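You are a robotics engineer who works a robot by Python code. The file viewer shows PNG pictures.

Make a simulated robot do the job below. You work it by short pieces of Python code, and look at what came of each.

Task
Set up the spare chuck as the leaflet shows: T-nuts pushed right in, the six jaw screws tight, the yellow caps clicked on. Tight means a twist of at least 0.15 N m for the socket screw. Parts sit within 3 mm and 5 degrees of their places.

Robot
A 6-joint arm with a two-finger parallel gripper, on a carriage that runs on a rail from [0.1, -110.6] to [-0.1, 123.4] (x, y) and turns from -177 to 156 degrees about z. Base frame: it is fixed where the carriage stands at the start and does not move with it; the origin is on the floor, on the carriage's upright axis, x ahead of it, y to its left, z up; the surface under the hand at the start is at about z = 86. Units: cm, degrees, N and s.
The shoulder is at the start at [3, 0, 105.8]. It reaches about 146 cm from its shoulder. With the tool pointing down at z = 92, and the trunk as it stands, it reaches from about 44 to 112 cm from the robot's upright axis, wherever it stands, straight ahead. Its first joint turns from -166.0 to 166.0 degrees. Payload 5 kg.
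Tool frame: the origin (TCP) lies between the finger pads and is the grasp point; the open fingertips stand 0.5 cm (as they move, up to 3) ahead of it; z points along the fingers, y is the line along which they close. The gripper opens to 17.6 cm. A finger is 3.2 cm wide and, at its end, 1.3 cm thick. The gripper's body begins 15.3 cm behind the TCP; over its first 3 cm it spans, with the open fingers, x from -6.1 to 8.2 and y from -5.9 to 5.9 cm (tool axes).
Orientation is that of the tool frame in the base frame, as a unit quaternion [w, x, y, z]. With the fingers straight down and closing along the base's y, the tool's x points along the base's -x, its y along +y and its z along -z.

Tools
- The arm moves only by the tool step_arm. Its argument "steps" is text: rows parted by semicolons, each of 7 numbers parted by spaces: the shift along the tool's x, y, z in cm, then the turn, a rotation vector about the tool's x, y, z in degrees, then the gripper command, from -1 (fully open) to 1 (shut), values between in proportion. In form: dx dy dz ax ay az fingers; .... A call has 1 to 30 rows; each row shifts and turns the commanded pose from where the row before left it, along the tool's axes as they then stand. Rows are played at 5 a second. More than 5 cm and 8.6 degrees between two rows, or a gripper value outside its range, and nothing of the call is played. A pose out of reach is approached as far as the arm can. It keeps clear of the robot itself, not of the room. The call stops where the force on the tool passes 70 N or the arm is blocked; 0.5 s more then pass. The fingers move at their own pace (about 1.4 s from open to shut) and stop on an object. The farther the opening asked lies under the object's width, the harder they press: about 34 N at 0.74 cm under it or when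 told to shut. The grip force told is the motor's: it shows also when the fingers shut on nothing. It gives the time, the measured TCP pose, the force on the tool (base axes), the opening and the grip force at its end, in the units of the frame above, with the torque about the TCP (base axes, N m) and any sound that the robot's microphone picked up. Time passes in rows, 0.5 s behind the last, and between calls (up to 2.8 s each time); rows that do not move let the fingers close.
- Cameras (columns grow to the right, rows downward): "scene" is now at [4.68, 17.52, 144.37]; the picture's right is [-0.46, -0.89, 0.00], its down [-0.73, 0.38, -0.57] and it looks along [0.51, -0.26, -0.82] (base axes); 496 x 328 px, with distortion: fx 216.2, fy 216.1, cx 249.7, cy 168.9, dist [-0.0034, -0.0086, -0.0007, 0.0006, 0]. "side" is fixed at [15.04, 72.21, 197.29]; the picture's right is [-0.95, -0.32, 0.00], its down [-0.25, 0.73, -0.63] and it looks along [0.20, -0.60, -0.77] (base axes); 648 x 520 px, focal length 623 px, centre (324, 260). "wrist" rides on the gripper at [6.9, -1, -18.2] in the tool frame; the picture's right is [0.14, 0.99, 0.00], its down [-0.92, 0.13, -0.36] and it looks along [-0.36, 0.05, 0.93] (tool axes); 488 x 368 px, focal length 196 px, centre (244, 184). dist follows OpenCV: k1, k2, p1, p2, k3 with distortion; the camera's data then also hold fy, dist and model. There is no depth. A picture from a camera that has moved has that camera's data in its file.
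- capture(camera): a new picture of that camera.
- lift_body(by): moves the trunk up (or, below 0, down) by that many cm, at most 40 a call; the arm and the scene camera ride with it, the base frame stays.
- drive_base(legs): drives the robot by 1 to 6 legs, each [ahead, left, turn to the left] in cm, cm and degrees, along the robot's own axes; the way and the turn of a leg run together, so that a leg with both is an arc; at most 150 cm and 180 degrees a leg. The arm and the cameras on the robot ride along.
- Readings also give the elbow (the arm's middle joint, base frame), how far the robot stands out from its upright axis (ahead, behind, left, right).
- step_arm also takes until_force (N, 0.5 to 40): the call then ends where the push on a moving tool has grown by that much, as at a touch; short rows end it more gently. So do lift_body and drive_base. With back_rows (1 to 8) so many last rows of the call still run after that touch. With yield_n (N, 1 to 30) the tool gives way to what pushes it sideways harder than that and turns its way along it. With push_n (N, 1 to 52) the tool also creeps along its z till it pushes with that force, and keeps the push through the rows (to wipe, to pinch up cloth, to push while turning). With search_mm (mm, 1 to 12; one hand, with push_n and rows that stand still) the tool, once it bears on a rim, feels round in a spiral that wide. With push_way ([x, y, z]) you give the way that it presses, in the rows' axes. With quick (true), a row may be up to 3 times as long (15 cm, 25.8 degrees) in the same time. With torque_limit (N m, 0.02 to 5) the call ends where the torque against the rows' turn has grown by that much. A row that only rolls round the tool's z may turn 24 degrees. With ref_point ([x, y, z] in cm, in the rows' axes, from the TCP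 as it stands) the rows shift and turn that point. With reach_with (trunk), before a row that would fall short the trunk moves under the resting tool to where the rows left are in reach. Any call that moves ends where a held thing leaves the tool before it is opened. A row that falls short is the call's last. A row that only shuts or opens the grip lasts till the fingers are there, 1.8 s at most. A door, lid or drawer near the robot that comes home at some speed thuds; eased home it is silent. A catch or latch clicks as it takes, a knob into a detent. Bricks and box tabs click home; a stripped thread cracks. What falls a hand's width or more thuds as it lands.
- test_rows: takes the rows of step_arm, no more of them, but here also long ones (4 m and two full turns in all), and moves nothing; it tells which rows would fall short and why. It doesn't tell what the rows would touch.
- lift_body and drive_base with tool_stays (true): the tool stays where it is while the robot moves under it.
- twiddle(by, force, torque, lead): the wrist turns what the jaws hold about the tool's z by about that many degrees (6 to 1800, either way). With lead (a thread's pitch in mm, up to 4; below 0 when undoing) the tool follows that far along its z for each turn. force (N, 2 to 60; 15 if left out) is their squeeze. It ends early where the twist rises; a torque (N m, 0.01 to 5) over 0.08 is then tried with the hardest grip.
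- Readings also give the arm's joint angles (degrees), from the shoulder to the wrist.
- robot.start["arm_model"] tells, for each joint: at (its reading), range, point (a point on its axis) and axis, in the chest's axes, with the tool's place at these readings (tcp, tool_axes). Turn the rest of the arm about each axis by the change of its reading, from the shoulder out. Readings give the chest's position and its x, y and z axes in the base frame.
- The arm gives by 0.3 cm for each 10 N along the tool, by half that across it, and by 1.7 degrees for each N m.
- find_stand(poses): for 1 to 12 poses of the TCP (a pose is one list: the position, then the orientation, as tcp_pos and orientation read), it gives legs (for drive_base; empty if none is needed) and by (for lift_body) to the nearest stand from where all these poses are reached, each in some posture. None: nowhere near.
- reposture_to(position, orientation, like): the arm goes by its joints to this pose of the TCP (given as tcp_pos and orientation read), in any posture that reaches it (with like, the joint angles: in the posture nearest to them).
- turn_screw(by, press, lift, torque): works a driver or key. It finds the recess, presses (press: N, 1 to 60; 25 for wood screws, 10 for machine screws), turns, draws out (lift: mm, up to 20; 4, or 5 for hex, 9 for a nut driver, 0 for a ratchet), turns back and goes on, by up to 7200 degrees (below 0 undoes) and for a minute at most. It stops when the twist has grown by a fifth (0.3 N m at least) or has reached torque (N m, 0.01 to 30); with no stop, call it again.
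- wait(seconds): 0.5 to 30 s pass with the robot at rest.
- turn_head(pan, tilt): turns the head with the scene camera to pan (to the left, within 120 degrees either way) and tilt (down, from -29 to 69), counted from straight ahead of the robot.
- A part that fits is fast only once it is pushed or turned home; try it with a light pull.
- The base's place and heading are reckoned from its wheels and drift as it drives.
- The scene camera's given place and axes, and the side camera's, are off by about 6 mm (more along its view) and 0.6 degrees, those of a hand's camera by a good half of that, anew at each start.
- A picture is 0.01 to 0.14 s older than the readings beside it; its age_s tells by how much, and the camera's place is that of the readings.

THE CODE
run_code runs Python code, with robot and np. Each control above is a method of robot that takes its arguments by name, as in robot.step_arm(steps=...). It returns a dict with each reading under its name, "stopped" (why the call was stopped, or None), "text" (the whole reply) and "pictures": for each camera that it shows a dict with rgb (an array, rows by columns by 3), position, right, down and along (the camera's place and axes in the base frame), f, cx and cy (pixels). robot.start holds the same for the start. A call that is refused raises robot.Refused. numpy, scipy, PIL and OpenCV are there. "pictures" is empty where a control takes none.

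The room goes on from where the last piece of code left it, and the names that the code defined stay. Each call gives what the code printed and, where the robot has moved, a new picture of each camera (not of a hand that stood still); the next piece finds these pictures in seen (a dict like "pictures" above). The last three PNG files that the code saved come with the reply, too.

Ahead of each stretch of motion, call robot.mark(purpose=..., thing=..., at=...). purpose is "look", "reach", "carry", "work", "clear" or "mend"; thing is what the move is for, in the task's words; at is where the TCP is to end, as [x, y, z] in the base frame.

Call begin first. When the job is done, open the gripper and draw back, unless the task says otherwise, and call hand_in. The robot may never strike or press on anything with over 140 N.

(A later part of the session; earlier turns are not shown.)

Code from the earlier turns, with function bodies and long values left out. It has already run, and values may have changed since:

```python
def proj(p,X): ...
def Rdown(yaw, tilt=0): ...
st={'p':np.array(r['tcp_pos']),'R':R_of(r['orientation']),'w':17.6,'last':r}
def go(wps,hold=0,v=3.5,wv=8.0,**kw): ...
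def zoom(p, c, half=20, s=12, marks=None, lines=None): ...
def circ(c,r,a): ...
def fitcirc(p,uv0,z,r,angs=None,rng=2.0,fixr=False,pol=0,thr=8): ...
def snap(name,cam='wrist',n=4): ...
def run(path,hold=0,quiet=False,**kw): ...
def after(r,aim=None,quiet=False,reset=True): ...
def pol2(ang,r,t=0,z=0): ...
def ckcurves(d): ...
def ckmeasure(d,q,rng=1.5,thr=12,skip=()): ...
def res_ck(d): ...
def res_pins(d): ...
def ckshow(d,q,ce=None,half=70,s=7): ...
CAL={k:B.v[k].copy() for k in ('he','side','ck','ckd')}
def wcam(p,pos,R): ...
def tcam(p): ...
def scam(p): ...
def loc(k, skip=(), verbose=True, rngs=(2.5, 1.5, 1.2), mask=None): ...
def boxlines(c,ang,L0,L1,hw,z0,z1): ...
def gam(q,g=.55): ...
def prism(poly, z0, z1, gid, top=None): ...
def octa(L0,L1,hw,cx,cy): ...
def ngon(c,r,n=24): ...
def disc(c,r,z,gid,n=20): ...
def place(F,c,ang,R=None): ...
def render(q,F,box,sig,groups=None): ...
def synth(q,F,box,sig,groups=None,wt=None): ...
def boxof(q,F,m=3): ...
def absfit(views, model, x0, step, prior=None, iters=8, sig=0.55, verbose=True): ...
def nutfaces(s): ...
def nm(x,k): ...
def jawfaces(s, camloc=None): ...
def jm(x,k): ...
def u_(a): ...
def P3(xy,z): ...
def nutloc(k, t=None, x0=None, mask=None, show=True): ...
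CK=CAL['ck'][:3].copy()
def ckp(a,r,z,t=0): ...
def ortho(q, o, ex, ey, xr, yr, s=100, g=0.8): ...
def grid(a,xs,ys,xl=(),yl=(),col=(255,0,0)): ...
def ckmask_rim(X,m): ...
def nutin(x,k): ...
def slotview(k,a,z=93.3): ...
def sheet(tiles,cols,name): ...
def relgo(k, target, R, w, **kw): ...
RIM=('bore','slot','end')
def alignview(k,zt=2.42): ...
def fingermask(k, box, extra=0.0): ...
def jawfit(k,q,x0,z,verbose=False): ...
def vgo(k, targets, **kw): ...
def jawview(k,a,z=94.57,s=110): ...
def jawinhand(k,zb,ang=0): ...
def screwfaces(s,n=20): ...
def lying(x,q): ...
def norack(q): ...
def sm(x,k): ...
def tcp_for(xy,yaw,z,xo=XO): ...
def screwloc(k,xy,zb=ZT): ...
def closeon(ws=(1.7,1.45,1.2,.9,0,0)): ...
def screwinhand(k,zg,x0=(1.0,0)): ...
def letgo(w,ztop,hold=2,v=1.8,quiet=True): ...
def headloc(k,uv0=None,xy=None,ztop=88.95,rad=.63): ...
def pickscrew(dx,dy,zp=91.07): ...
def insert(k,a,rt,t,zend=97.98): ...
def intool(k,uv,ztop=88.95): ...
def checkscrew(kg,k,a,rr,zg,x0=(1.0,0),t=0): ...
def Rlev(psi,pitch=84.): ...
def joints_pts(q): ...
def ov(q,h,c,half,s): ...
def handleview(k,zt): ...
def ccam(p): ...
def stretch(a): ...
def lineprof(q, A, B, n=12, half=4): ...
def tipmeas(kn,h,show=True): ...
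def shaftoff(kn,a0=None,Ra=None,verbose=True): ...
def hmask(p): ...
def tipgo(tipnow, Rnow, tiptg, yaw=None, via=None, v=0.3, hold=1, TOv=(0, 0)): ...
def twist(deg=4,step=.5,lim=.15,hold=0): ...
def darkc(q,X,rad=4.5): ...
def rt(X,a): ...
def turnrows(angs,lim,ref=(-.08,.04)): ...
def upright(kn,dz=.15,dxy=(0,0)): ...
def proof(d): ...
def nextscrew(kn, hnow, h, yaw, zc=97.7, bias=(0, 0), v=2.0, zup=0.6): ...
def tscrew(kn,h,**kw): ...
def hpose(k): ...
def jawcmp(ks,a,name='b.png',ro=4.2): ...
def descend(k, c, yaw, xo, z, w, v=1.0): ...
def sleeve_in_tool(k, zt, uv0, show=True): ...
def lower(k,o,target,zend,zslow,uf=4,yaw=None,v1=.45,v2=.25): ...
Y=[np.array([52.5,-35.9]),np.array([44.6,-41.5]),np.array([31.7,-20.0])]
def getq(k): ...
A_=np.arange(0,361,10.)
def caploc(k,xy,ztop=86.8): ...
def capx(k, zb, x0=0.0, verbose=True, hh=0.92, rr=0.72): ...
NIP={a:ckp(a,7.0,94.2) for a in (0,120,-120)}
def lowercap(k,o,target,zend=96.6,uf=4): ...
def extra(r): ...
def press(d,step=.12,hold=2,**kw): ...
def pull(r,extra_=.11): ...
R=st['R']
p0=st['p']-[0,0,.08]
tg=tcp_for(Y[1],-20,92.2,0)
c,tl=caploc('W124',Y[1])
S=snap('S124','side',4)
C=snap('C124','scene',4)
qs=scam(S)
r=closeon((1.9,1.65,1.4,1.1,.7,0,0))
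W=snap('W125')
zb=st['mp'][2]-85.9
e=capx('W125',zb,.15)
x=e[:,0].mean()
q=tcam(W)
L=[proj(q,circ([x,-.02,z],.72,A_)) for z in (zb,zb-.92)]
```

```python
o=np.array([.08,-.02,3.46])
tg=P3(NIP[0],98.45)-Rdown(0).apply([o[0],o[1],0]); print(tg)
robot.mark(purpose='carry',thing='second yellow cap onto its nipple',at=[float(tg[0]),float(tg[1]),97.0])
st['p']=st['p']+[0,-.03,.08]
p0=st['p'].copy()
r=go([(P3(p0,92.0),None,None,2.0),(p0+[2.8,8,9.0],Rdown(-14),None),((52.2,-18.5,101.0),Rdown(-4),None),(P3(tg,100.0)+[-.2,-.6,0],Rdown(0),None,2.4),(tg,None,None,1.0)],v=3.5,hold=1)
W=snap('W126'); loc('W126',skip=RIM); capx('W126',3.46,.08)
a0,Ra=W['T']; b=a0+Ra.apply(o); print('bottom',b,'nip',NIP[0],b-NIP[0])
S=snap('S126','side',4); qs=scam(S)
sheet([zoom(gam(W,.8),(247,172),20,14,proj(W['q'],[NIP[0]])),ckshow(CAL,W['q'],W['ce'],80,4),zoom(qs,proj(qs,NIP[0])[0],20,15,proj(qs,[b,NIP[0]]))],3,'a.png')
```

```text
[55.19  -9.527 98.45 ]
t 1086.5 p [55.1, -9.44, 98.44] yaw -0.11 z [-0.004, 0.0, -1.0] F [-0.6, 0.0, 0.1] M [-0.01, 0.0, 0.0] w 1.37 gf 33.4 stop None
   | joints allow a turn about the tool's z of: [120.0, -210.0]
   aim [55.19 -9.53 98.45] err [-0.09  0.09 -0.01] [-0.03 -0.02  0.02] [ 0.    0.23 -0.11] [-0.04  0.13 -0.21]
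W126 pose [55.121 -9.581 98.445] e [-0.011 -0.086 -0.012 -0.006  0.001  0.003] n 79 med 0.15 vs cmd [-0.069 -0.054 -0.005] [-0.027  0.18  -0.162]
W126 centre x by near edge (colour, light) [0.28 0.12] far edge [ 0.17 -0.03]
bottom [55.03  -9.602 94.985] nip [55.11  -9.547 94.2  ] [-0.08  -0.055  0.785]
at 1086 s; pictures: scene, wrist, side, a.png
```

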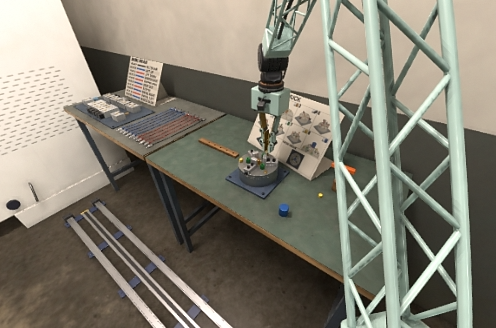

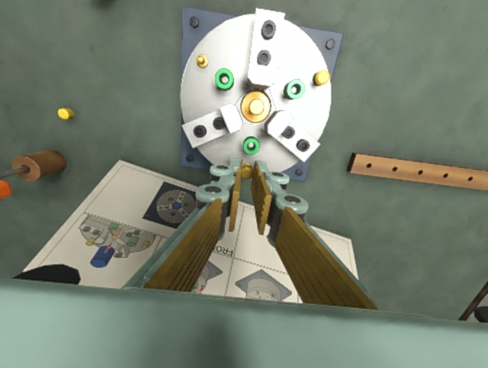

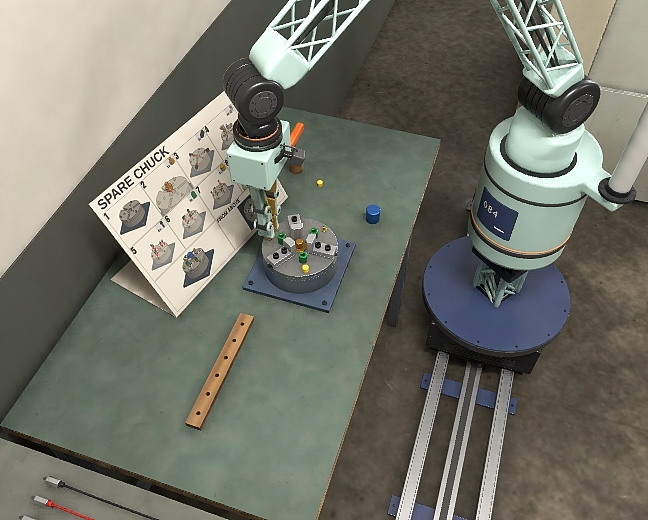

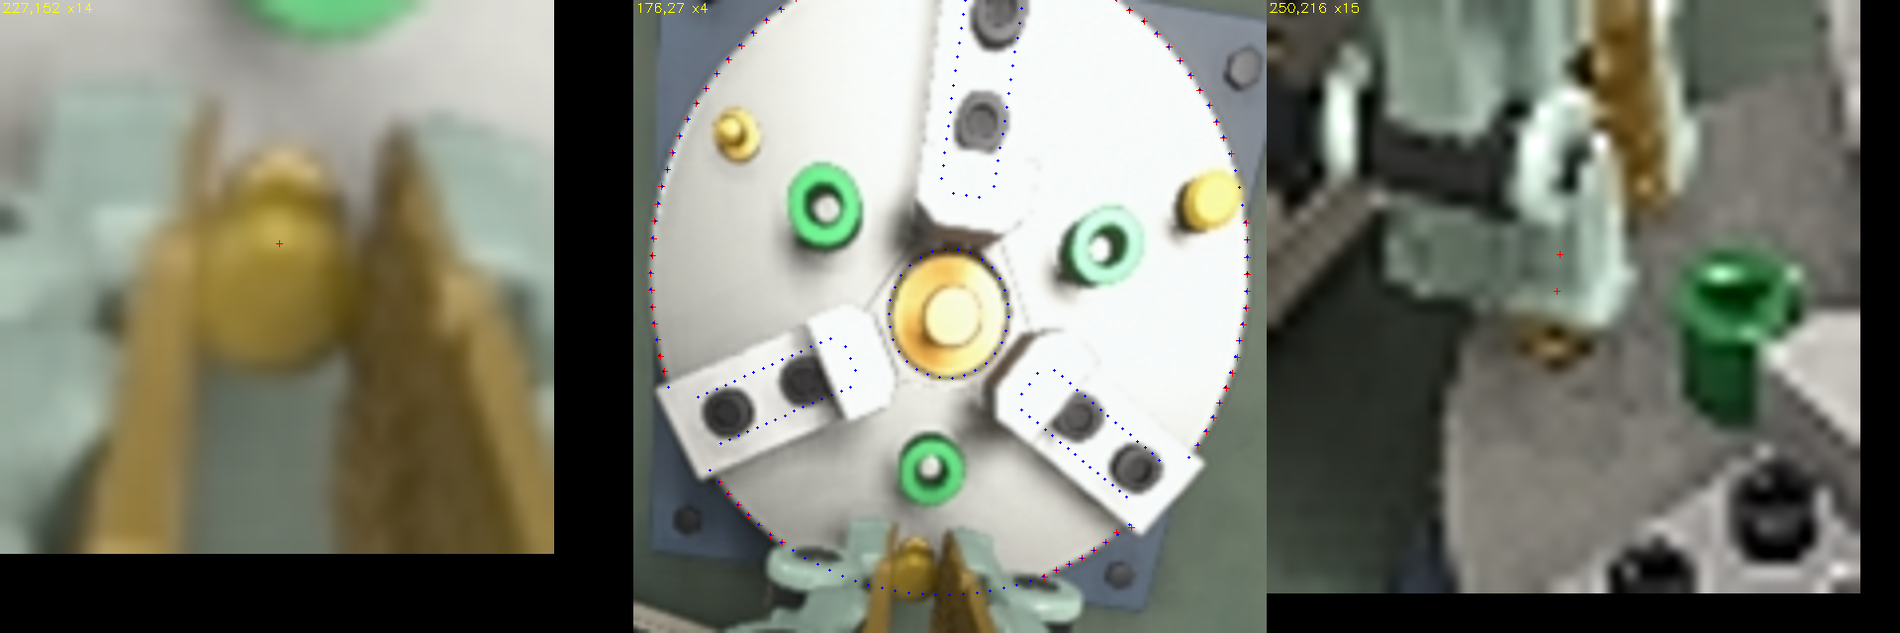

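```python
r=lowercap('W126',o,NIP[0],zend=96.7)
zbot=st['mp'][2]-o[2]; print('bottom z',zbot)
if r['stopped'] and zbot<93.95:
    robot.mark(purpose='work',thing='second yellow cap: press until it clicks',at=[float(st['p'][0]),float(st['p'][1]),97.0])
    r=press(.6); print('bottom z',st['mp'][2]-o[2])
```

```text
shift [0.08  0.055 0.   ]
t 1089.2 p [55.2, -9.56, 97.02] yaw -0.11 z [-0.002, 0.0, -1.0] F [0.2, -0.7, 1.6] M [-0.02, -0.02, 0.01] w 1.37 gf 33.7 stop stopped in row 11: the force on the tool changed by as much as was asked; the commanded pose now lies on the row's line, as far along as the tool got
   | joints allow a turn about the tool's z of: [120.0, -210.0]
   | stopped in row 11: the force on the tool changed by as much as was asked; the commanded pose now lies on the row's line, as far along as the tool got
   aim [55.27 -9.47 96.7 ] err [-0.07 -0.09  0.32] [-0.02 -0.06  0.38] [ 0.    0.11 -0.11] [-0.08  0.25 -0.23]
bottom z 93.58959396235791
t 1090.7 p [55.04, -9.49, 96.98] yaw -0.11 z [-0.002, 0.002, -1.0] F [-0.7, -0.4, 12.2] M [-0.02, 0.03, -0.01] w 1.37 gf 33.3 stop None
   | mean force: [-0.71, -0.64, 11.84]
   | joints allow a turn about the tool's z of: [120.0, -210.0]
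   | heard: snap
   aim [55.27 -9.47 96.45] err [-0.23 -0.02  0.53] [0.08 0.06 0.52] [ 0.11  0.11 -0.11] [ 0.05  0.15 -0.2 ]
[('heard', 'snap')]
bottom z 93.51628284799868
at 1091 s; pictures: scene, wrist, side
```

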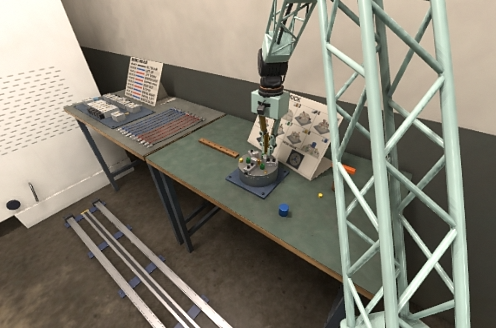

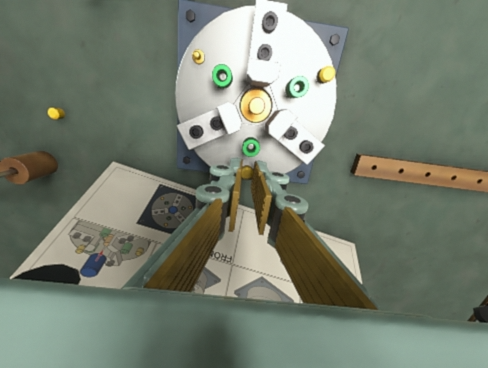

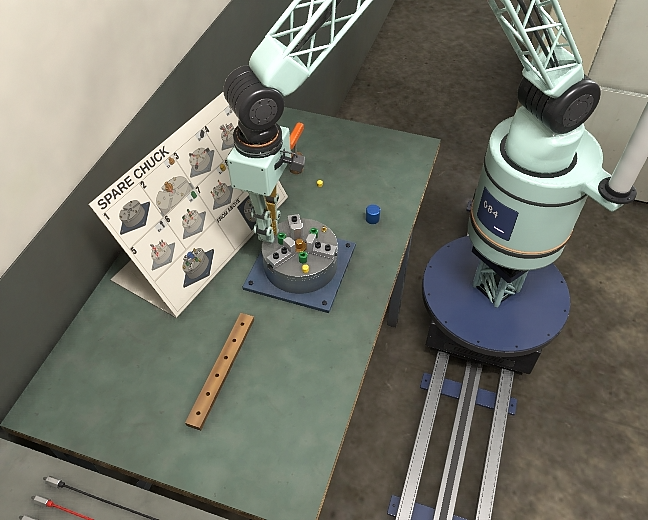

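```python
r=pull(r,.22); print(extra(r))
```

```text
relief [-0.013 -0.012  0.355]
t 1092.2 p [55.04, -9.49, 96.99] yaw -0.11 z [-0.002, 0.002, -1.0] F [0.2, 0.2, 0.4] M [0.01, -0.02, -0.01] w 1.37 gf 33.4 stop None
   | mean force: [0.15, 0.29, -0.16]
   | joints allow a turn about the tool's z of: [120.0, -210.0]
   aim [55.26 -9.48 97.02] err [-0.22 -0.01 -0.03] [ 0.1   0.08 -0.05] [ 0.11  0.11 -0.11] [ 0.01  0.16 -0.2 ]
[]
at 1092 s; pictures: scene, wrist, side
```

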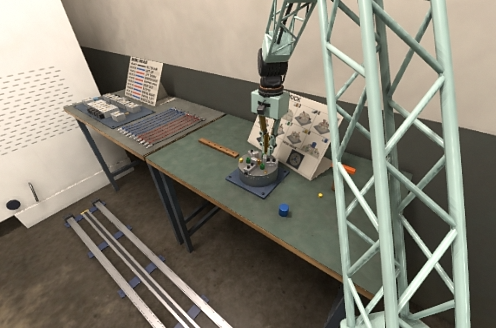

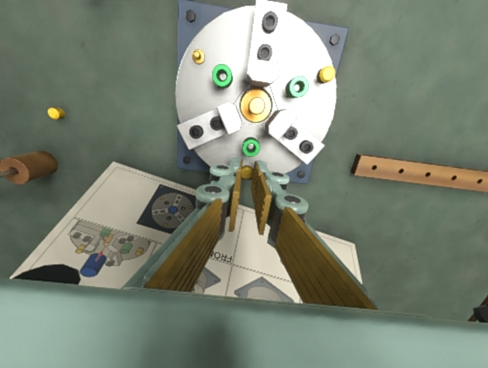

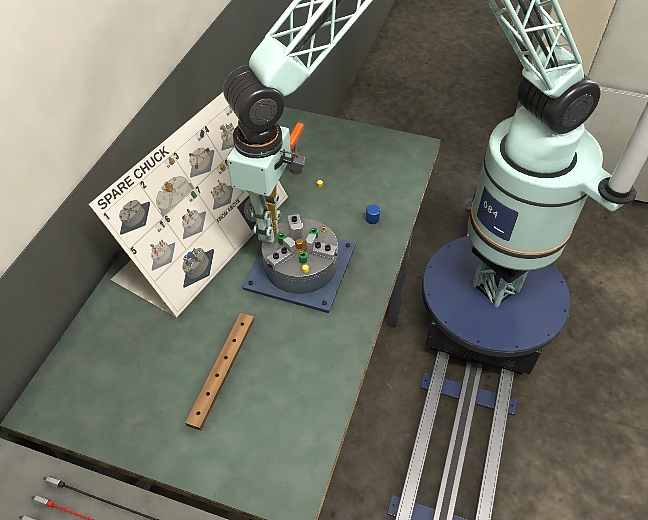

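```python
p0=st['p'].copy(); R=st['R']
r=run([(p0+[0,0,.06],R,0),(p0+[0,0,.12],R,0)],hold=3); print(extra(r))
```

```text
t 1093.5 p [55.18, -9.57, 97.21] yaw -0.11 z [-0.002, 0.002, -1.0] F [0.3, -0.2, 0.5] M [0.01, -0.01, 0.01] w 1.37 gf 33.5 stop None
   | mean force: [-0.24, 0.34, -2.54]
   | joints allow a turn about the tool's z of: [120.0, -210.0]
   | heard: pop
   aim [55.26 -9.48 97.14] err [-0.08 -0.09  0.07] [0.05 0.03 0.09] [ 0.11  0.11 -0.11] [ 0.02  0.13 -0.29]
[('heard', 'pop')]
at 1093 s; pictures: scene, wrist, side
```

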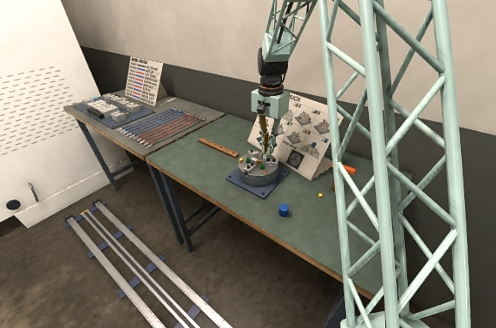

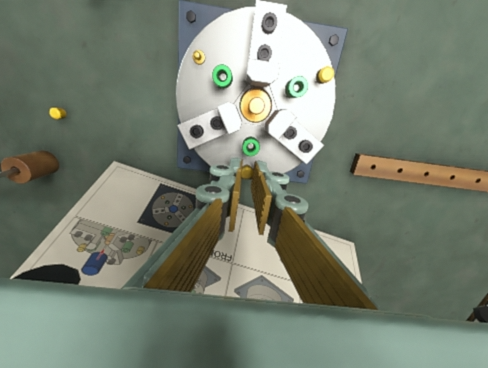

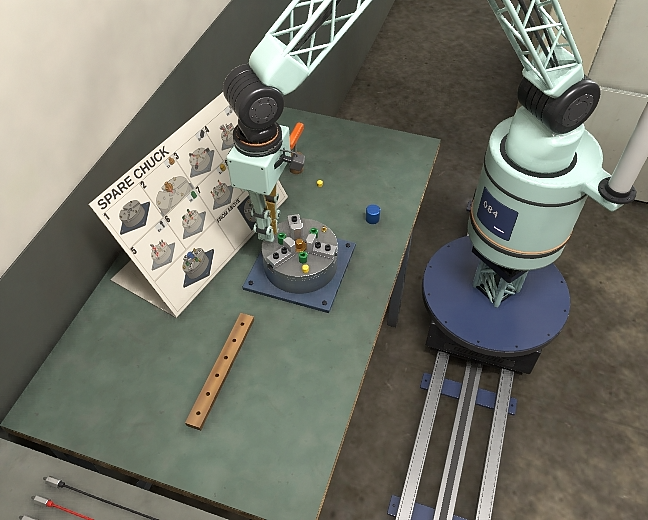

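```python
_after0=after
HEARD=[]
def after(r,aim=None,quiet=False,reset=True):
    if r.get('heard'): HEARD.append((r['clock'],r['heard'])); print('   ** heard',r['heard'],'at',r['clock'])
    return _after0(r,aim,quiet,reset)
robot.mark(purpose='mend',thing='second yellow cap, freed by the pull: lift clear and press home again',at=[float(st['p'][0]),float(st['p'][1]),97.0])
p0=st['p'].copy(); R=st['R']
r=run([(P3(p0,z),R,0) for z in (97.4,97.75,98.05,98.1,98.0,97.8,97.6,97.4,97.25,97.1)],quiet=False)
r=press(.65); print('bottom z',st['mp'][2]-o[2])
```

```text
t 1095.9 p [55.22, -9.49, 97.07] yaw -0.11 z [-0.002, 0.0, -1.0] F [-1.3, -0.4, 1.6] M [-0.03, -0.02, 0.01] w 1.37 gf 33.4 stop None
   | joints allow a turn about the tool's z of: [120.0, -210.0]
   aim [55.26 -9.48 97.1 ] err [-0.04 -0.01 -0.03] [ 0.11  0.07 -0.02] [ 0.    0.11 -0.11] [-0.01  0.13 -0.25]
   ** heard snap at 1097.3
t 1097.3 p [55.14, -9.47, 96.9] yaw -0.11 z [-0.002, 0.002, -1.0] F [-0.2, -0.5, 12.7] M [-0.02, 0.04, 0.0] w 1.37 gf 33.3 stop None
   | mean force: [0.03, -0.57, 12.32]
   | joints allow a turn about the tool's z of: [120.0, -210.0]
   | heard: snap
   aim [55.26 -9.48 96.45] err [-0.12  0.01  0.45] [-0.03 -0.08  0.55] [ 0.11  0.11 -0.11] [ 0.03  0.15 -0.17]
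[('heard', 'snap')]
bottom z 93.49145083830186
at 1097 s; pictures: scene, wrist, side
```

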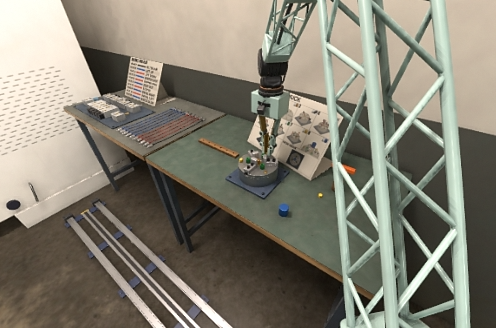

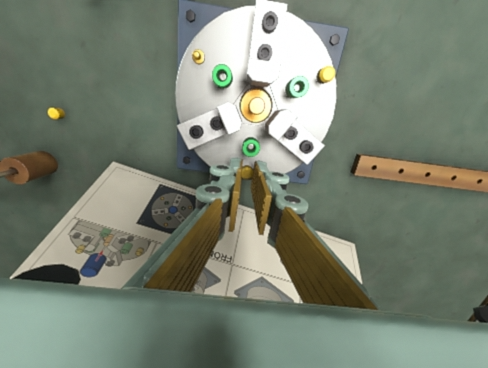

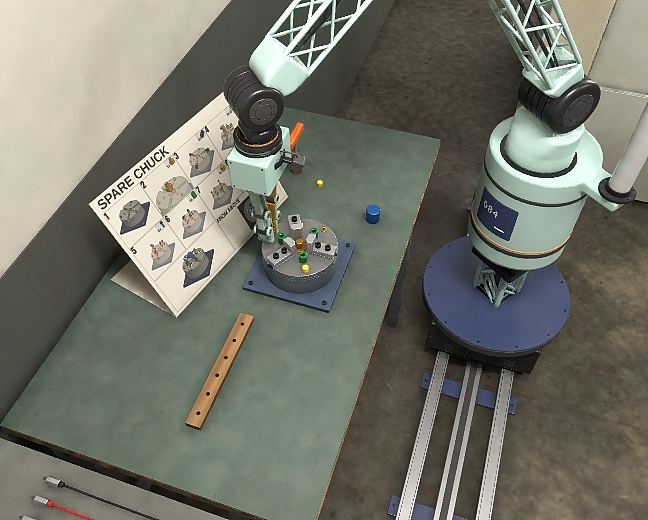

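```python
robot.mark(purpose='work',thing='second yellow cap: light pull to check it',at=[float(st['p'][0]),float(st['p'][1]),97.0])
p0=st['p'].copy(); R=st['R']
r=run([(P3(p0,z),R,0) for z in (96.7,96.9,97.0,97.065)],hold=4)
```

```text
t 1099.0 p [55.14, -9.47, 96.91] yaw -0.11 z [-0.002, 0.0, -1.0] F [-0.4, 0.5, -3.4] M [0.01, -0.03, 0.0] w 1.37 gf 33.3 stop None
   | mean force: [0.06, 0.16, -2.84]
   | joints allow a turn about the tool's z of: [120.0, -210.0]
   aim [55.26 -9.48 97.06] err [-0.12  0.01 -0.16] [-0.04 -0.07 -0.06] [ 0.    0.11 -0.11] [-0.03  0.17 -0.18]
at 1099 s; pictures: scene, wrist, side
```

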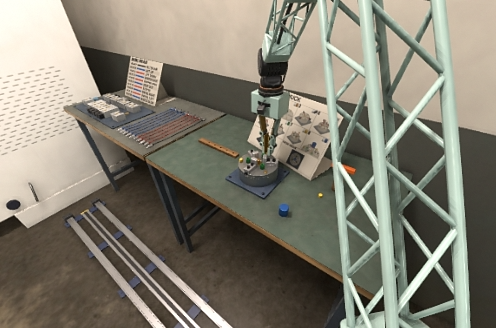

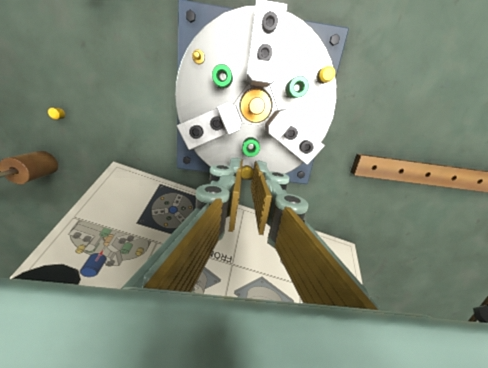

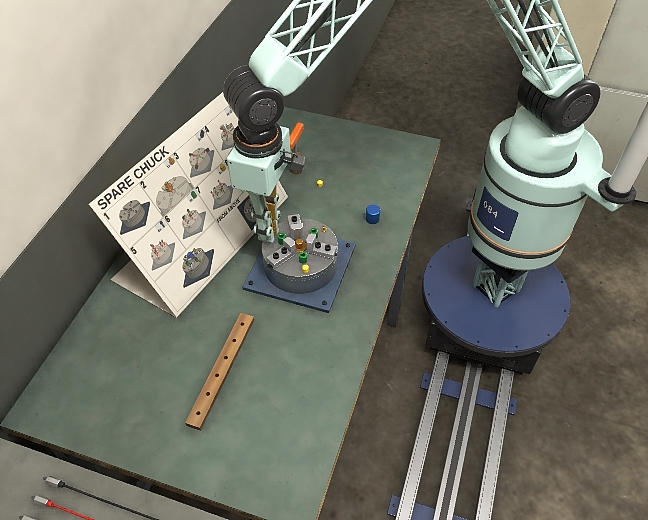

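```python
p0=st['p'].copy(); R=st['R']
r=run([(P3(p0,96.85),R,0)],hold=2); print(HEARD)
```

```text
t 1099.7 p [55.14, -9.47, 96.91] yaw -0.11 z [-0.002, 0.002, -1.0] F [0.4, -0.5, 2.9] M [-0.03, -0.01, 0.02] w 1.37 gf 34.0 stop None
   | mean force: [-0.21, -0.34, 2.17]
   | joints allow a turn about the tool's z of: [120.0, -210.0]
   aim [55.26 -9.48 96.85] err [-0.12  0.01  0.06] [-0.03 -0.07  0.16] [ 0.11  0.11 -0.11] [-0.01  0.16 -0.16]
[(1097.3, 'snap')]
at 1100 s; pictures: scene, wrist, side
```

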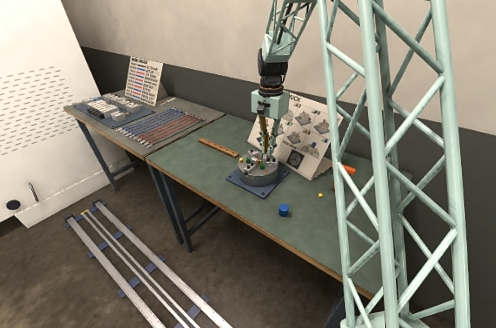

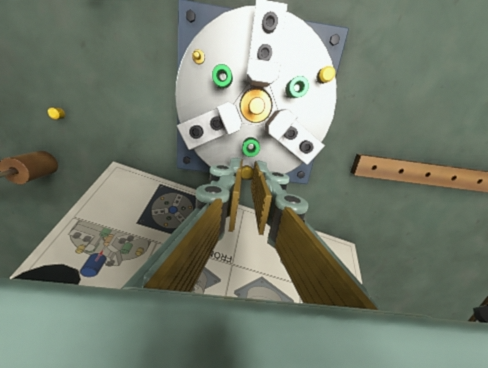

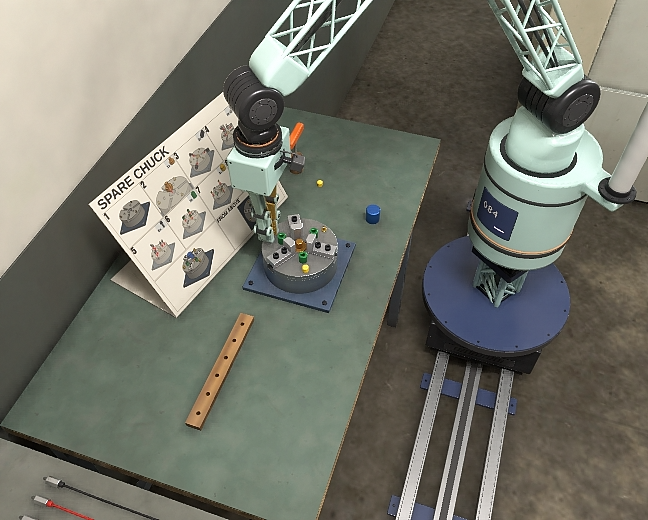

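```python
robot.mark(purpose='clear',thing='second yellow cap',at=[float(st['p'][0]),float(st['p'][1]),101.0])
p0=st['p'].copy()
run([(p0,st['R'],1.8),(p0,st['R'],2.2),(p0,st['R'],2.3)],quiet=True)
st['p']=st['p']+[-.05,-.06,.08]; p0=st['p'].copy()
go([(P3(p0,100.8),None,2.3)],v=1.8,quiet=True)
tg=tcp_for(NIP[120][:2],-60,98.6,-.15)
robot.mark(purpose='reach',thing='first yellow cap, to check that it is still clicked on',at=[float(tg[0]),float(tg[1]),96.95])
r=go([((50,-5.8,101.2),Rdown(-32),2.3),(P3(tg,100.3)+[.4,-.2,0],Rdown(-60),2.3),(tg,None,2.3,1.0)],v=3.2,hold=1)
W=snap('W127'); loc('W127',skip=RIM); q=W['q']
f=fitcirc(q,proj(q,P3(NIP[120],94.42))[0],94.42,.72,angs=-60+np.arange(-100,101,10.),rng=2,thr=3); print(f['c'],f['r'],f['c']-NIP[120],W['T'][1].inv().apply(f['c']-W['T'][0]))
S=snap('S127','side',4); qs=scam(S)
sheet([zoom(gam(W,.8),f['uv'],20,14,[f['uv']],[f['line']]),zoom(qs,proj(qs,NIP[0])[0],16,19,None,[proj(qs,circ(P3(NIP[0],z),.7,A_)) for z in (93.5,94.45)])],3,'a.png'); print(HEARD)
```

```text
t 1105.2 p [44.49, -3.33, 98.51] yaw -60.10 z [0.003, 0.001, -1.0] F [0.1, 0.0, -1.2] M [-0.01, 0.02, 0.01] w 2.28 gf 0.1 stop None
   | joints allow a turn about the tool's z of: [50.0, -280.0]
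   aim [44.53 -3.35 98.6 ] err [-0.04  0.02 -0.09] [ 0.11 -0.09 -0.01] [ 0.04 -0.16 -0.1 ] [ 0.04 -0.16 -0.  ]
W127 pose [44.65  -3.347 98.396] e [ 0.082  0.04  -0.153  0.004  0.009  0.003] n 50 med 0.11 vs cmd [ 0.115  0.008 -0.204] [ 0.043 -0.149 -0.049]
[44.552 -3.563 94.42 ] 0.6331271431768596 [-0.057 -0.078  0.22 ] [-0.135 -0.203  3.975]
[(1097.3, 'snap')]
at 1105 s; pictures: scene, wrist, side, a.png
```

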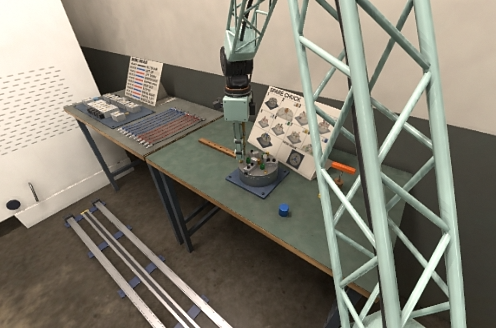

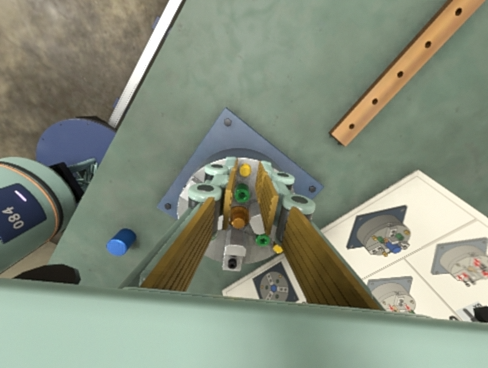

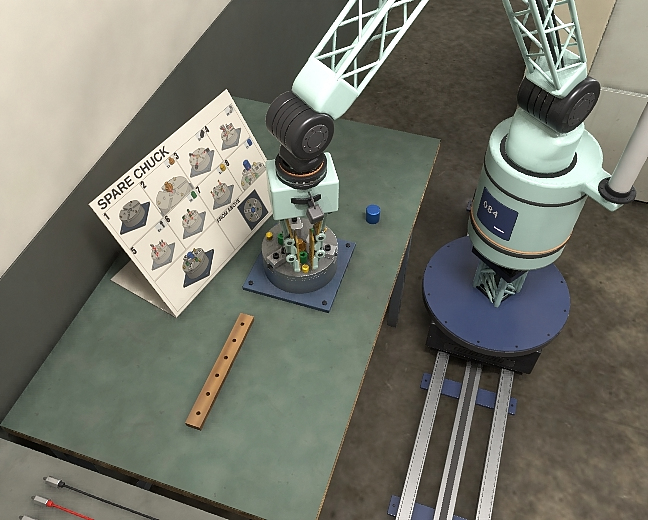

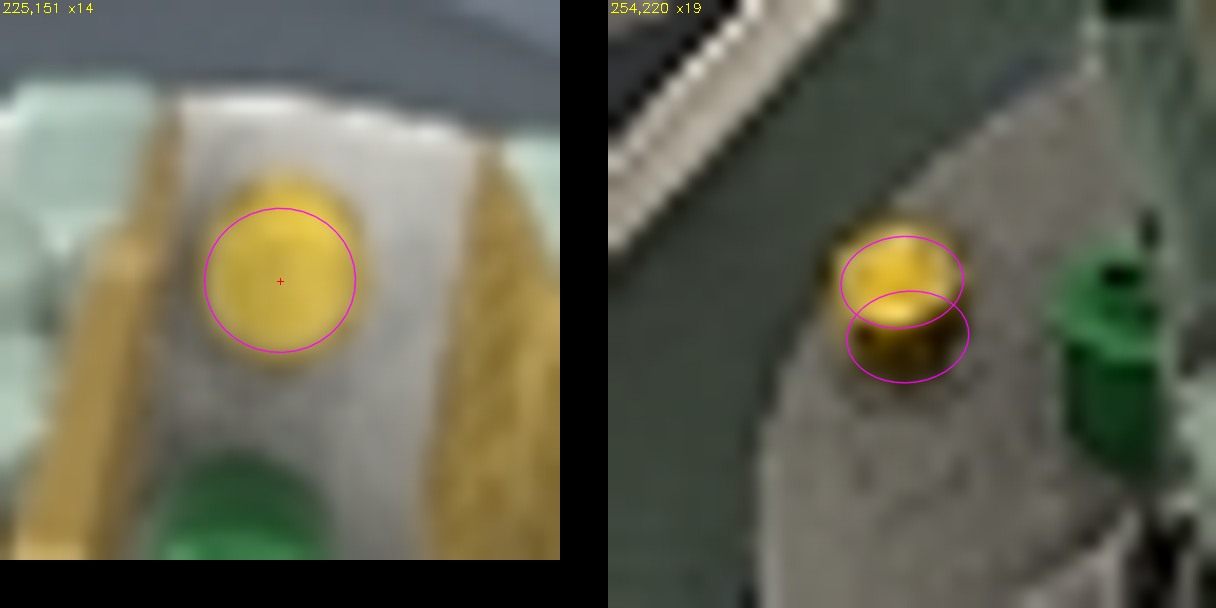

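```python
p0=st['p']+[-.1,-.055,0]; R=st['R']
r=run([(P3(p0,98.2),R,2.3),(P3(p0,97.6),R,2.2),(P3(p0,97.15),R,2.1),(P3(p0,97.0),R,2.0)],quiet=True)
r=closeon((1.7,1.5,1.3,1.1,.8,.5,0,0)); print(HEARD)
```

```text
t 1108.5 p [44.54, -3.33, 96.9] yaw -60.10 z [0.003, 0.001, -1.0] F [-0.1, 0.0, -0.3] M [-0.07, -0.01, 0.01] w 1.33 gf 22.5 stop None
   | mean force: [0.28, 0.43, 0.02]
   | joints allow a turn about the tool's z of: [50.0, -280.0]
   aim [44.43 -3.41 97.  ] err [ 0.11  0.08 -0.1 ] [-0.    0.02 -0.05] [ 0.04 -0.16 -0.1 ] [ 0.18 -0.06 -0.04]
[(1097.3, 'snap')]
at 1109 s; pictures: scene, wrist, side
```

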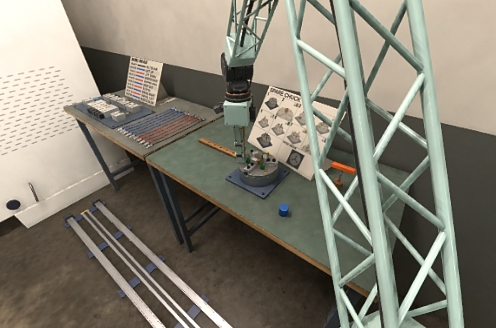

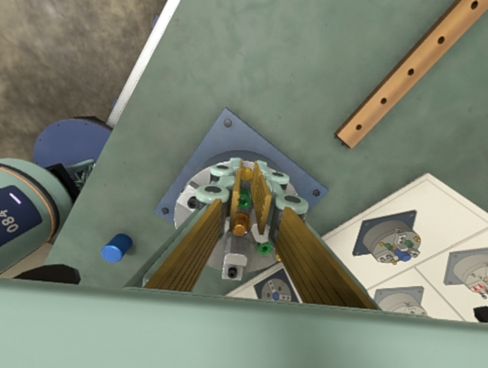

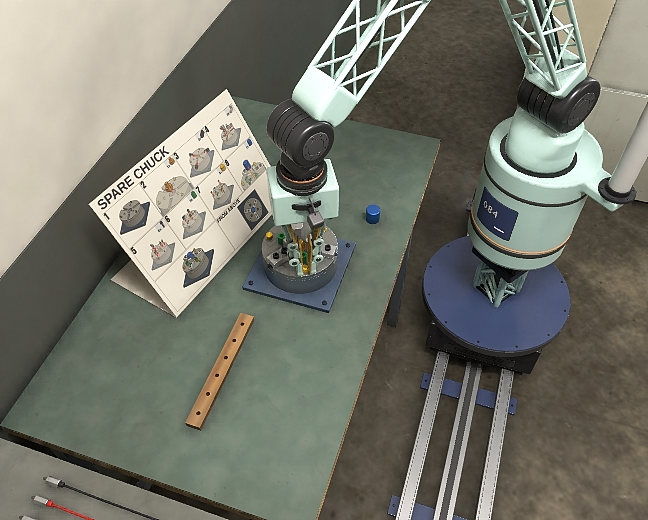

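```python
robot.mark(purpose='work',thing='first yellow cap: light pull to check it',at=[float(st['p'][0]),float(st['p'][1]),97.0])
p0=st['p'].copy(); R=st['R']
r=run([(p0+[0,0,.07],R,0)],hold=5); print(HEARD)
```

```text
t 1109.8 p [44.54, -3.33, 96.9] yaw -60.10 z [0.003, 0.001, -1.0] F [-0.6, 1.0, -0.9] M [-0.03, 0.01, -0.01] w 1.33 gf 22.2 stop None
   | mean force: [0.23, 0.14, -0.12]
   | joints allow a turn about the tool's z of: [50.0, -280.0]
   aim [44.43 -3.41 97.07] err [ 0.11  0.08 -0.17] [-0.    0.02 -0.12] [ 0.04 -0.16 -0.1 ] [ 0.19 -0.06 -0.04]
[(1097.3, 'snap')]
at 1110 s; pictures: scene, wrist, side
```

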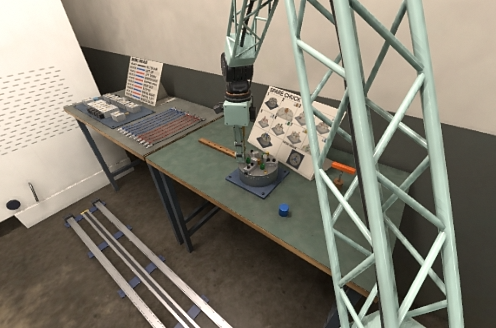

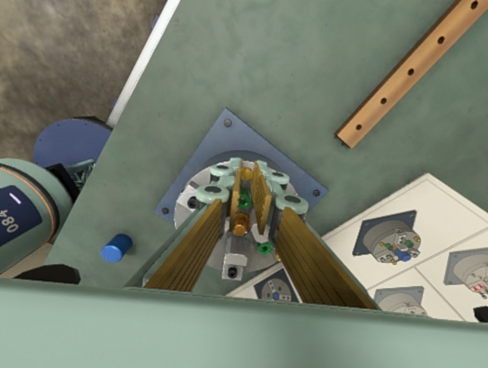

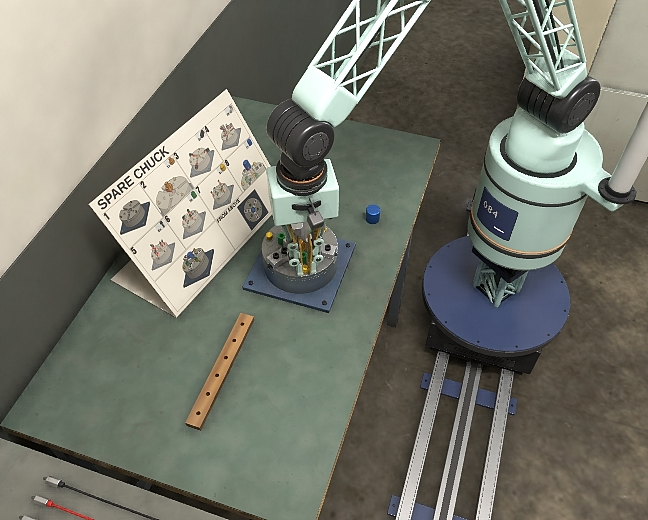

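```python
def meanF(r): return np.array([float(x) for x in [l for l in r['text'].split('\n') if 'mean force' in l][0].split('[')[1].split(']')[0].split(',')])
def lightpull(step=.05,n=5,goal=-1.0):
    z0=st['last']['tcp_pos'][2]
    for i in range(n):
        r=run([(st['p']+[0,0,step],st['R'],0)],hold=3,quiet=True); F=meanF(r); print('cmd z %.3f'%st['p'][2],'tcp',r['tcp_pos'],'F',F)
        if F[2]<goal or r.get('heard'): break
    return r,F
r,F=lightpull()
if F[2]<-1.0:
    r=run([(st['p']-[0,0,.2],st['R'],0)],hold=2)
print(HEARD)
```

```text
cmd z 97.120 tcp [44.53, -3.34, 96.9] F [ 2.63  2.12 -2.8 ]
t 1111.4 p [44.54, -3.33, 96.9] yaw -60.10 z [0.003, 0.001, -1.0] F [1.2, 0.0, 2.3] M [0.03, -0.02, 0.0] w 1.33 gf 22.1 stop None
   | mean force: [1.35, 0.57, 2.23]
   | joints allow a turn about the tool's z of: [50.0, -280.0]
   aim [44.43 -3.41 96.92] err [ 0.11  0.08 -0.02] [ 0.06 -0.03  0.02] [ 0.04 -0.16 -0.1 ] [ 0.14 -0.16 -0.02]
[(1097.3, 'snap')]
at 1111 s; pictures: scene, wrist, side
```

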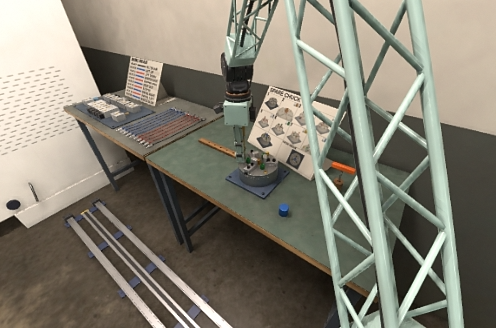

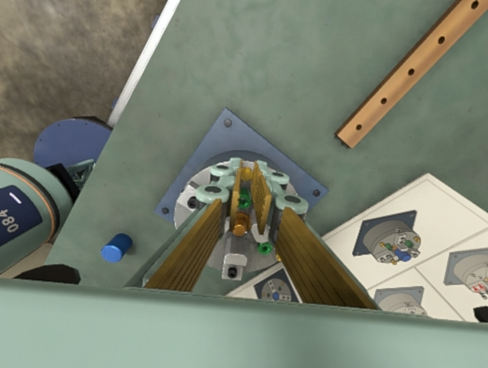

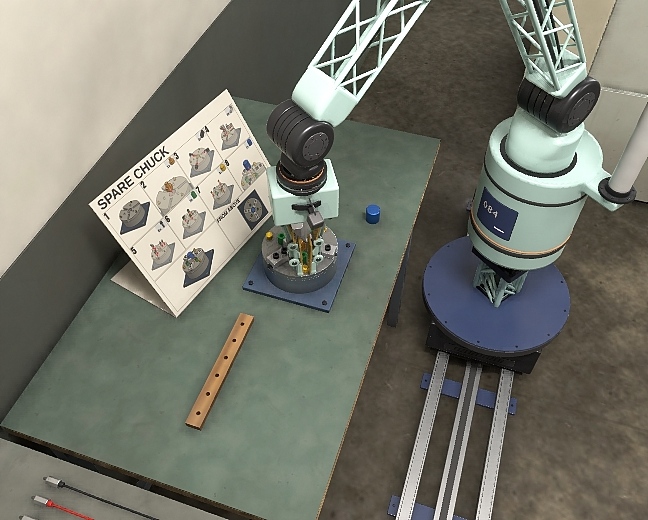

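```python
p0=st['p'].copy(); R=st['R']
r=run([(p0-[0,0,d],R,0) for d in (.12,.24,.36)],hold=2)
r=run([(p0-[0,0,d],R,0) for d in (.18,0)],hold=0); print(HEARD)
```

```text
t 1112.5 p [44.54, -3.33, 96.89] yaw -60.10 z [0.003, 0.001, -1.0] F [-0.1, -0.8, 9.5] M [-0.05, 0.04, 0.02] w 1.33 gf 22.3 stop None
   | mean force: [0.55, -1.56, 9.98]
   | joints allow a turn about the tool's z of: [50.0, -280.0]
   aim [44.43 -3.41 96.56] err [0.11 0.08 0.33] [ 0.06 -0.02  0.38] [ 0.04 -0.16 -0.1 ] [ 0.13 -0.24 -0.01]
t 1113.1 p [44.53, -3.33, 96.89] yaw -60.10 z [0.007, 0.0, -1.0] F [2.6, -2.3, 3.4] M [-0.09, -0.06, 0.0] w 1.33 gf 21.8 stop None
   | joints allow a turn about the tool's z of: [50.0, -280.0]
   aim [44.43 -3.41 96.92] err [ 0.1   0.08 -0.03] [ 0.03  0.04 -0.02] [ 0.03 -0.41 -0.1 ] [ 0.02 -0.33 -0.04]
[(1097.3, 'snap')]
at 1113 s; pictures: scene, wrist, side
```

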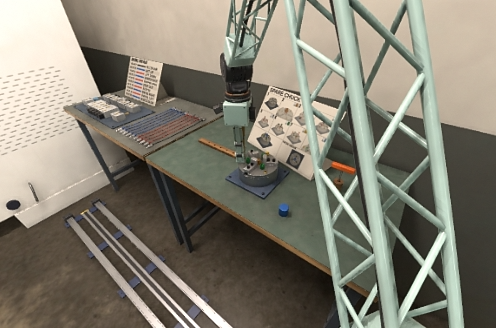

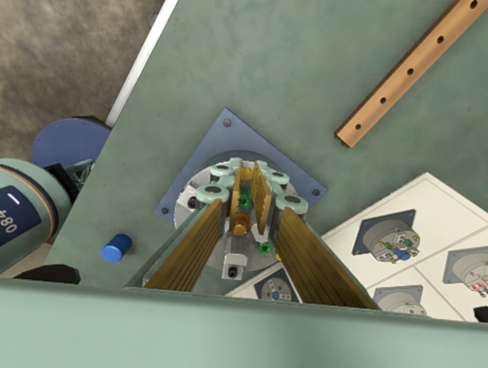

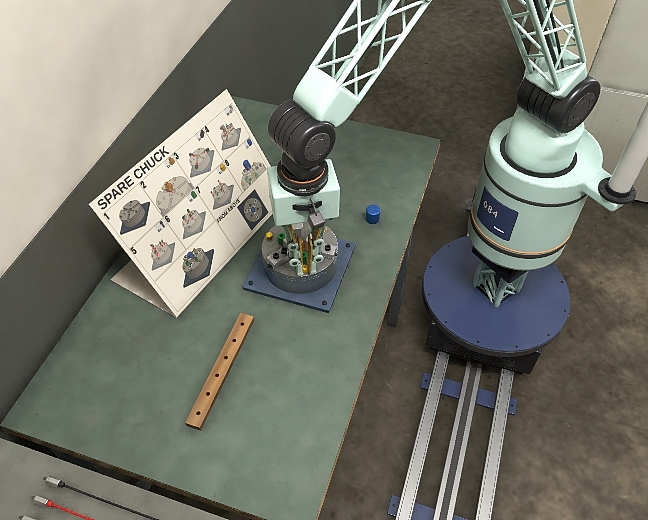

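```python
robot.mark(purpose='clear',thing='first yellow cap',at=[float(st['p'][0]),float(st['p'][1]),101.0])
p0=st['p'].copy()
run([(p0,st['R'],1.8),(p0,st['R'],2.2),(p0,st['R'],2.3)],quiet=True)
st['p']=st['p']+[.08,.03,-.1]; p0=st['p'].copy()
go([(P3(p0,101.0),None,2.3)],v=1.8,quiet=True)
tg=tcp_for(Y[0],45,92.2,0)
robot.mark(purpose='reach',thing='third yellow cap',at=[float(tg[0]),float(tg[1]),89.25])
r=go([((48.5,-20,101.3),Rdown(-5),2.8),(tg+[-.6,2.6,3.8],Rdown(42),3.0),(tg,Rdown(45),3.0,1.8)],v=3.4,hold=1)
W=snap('W128'); c,tl=caploc('W128',Y[0])
S=snap('S128','side',4); qs=scam(S)
sheet([tl,zoom(qs,proj(qs,P3(CK,94))[0],42,8),zoom(gam(W,.8),(248,165),40,8)],3,'a.png'); print(HEARD)
```

```text
t 1120.0 p [52.31, -35.9, 92.28] yaw 44.77 z [-0.001, 0.002, -1.0] F [-0.3, -0.7, 0.2] M [0.03, -0.04, 0.02] w 2.86 gf 0.0 stop None
   | joints allow a turn about the tool's z of: [190.0, -150.0]
   aim [ 52.5 -35.9  92.2] err [-0.19  0.    0.08] [-0.1  -0.13  0.09] [ 0.11  0.04 -0.23] [ 0.06  0.12 -0.24]
W128 cap [ 52.526 -35.977  86.8  ] r 0.69 rms 0.30 in tool [-0.116 -0.141  5.483]
[(1097.3, 'snap')]
at 1120 s; pictures: scene, wrist, side, a.png
```

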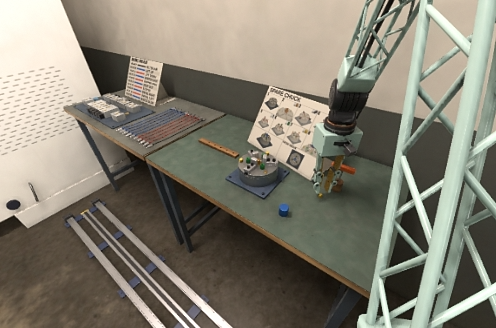

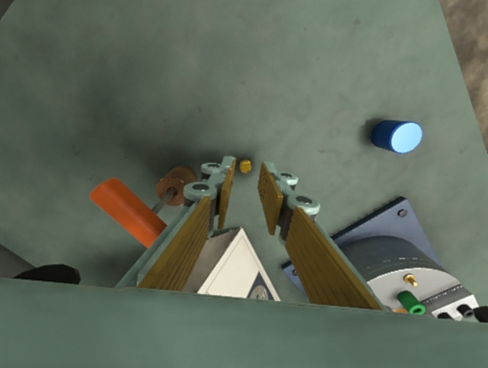

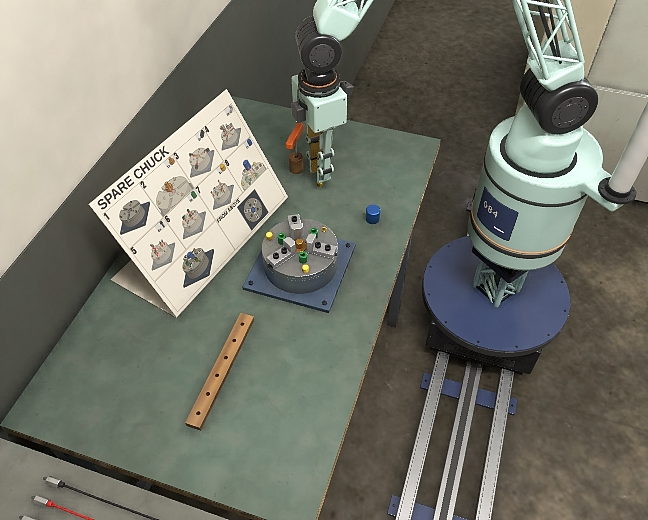

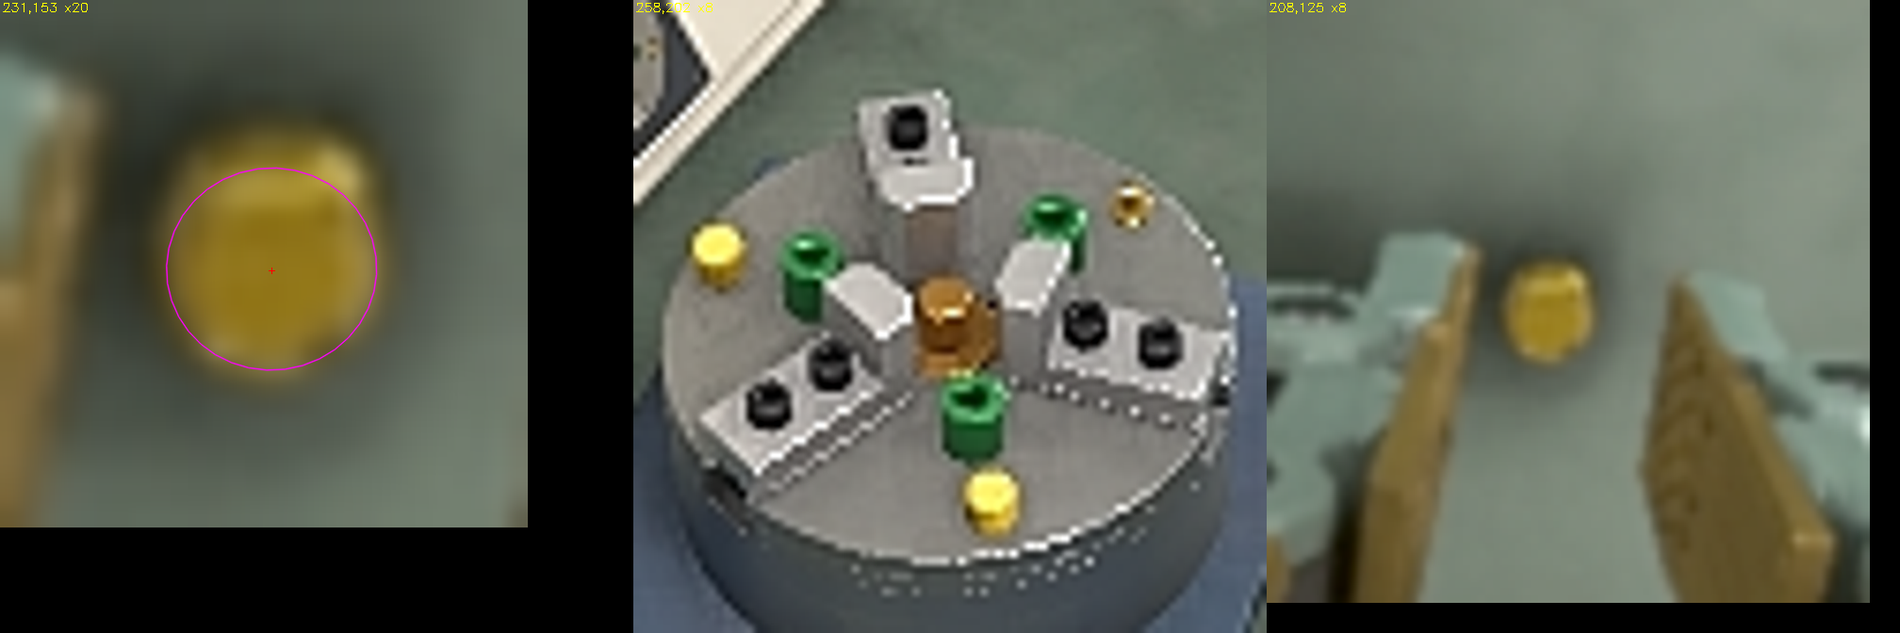

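```python
r=descend('W128',c,45,-.15,89.2,2.3)
r=closeon((1.9,1.65,1.4,1.1,.7,0,0))
W=snap('W129'); zb=st['mp'][2]-85.9; print(zb); e=capx('W129',zb,-.15); x=e[:,0].mean()
q=tcam(W); L=[proj(q,circ([x,-.02,z],.72,A_)) for z in (zb,zb-.92)]
sheet([zoom(gam(W,.8),(247,174),14,24,None,L),zoom(gam(W,.8),(247,174),14,24)],2,'a.png')
```

```text
t 1121.5 p [52.34, -36.04, 89.08] yaw 44.67 z [-0.002, -0.001, -1.0] F [0.6, 0.5, 0.2] M [0.0, -0.02, -0.02] w 2.38 gf 0.0 stop None
   | joints allow a turn about the tool's z of: [190.0, -150.0]
   aim [ 52.42 -36.08  89.2 ] err [-0.08  0.04 -0.12] [ 0.04  0.05 -0.07] [-0.04  0.11 -0.33] [-0.02  0.14 -0.22]
t 1123.2 p [52.35, -36.04, 89.09] yaw 44.67 z [0.0, 0.0, -1.0] F [-0.1, -0.3, -0.5] M [0.0, 0.02, -0.01] w 1.36 gf 29.8 stop None
   | mean force: [0.16, -0.14, -0.05]
   | joints allow a turn about the tool's z of: [190.0, -150.0]
   aim [ 52.42 -36.08  89.2 ] err [-0.07  0.04 -0.11] [ 0.05  0.05 -0.07] [ 0.    0.   -0.33] [-0.02  0.13 -0.21]
3.2095552135902494
W129 centre x by near edge (colour, light) [-0.17 -0.25] far edge [-0.15  0.05]
at 1123 s; pictures: scene, wrist, side, a.png
```

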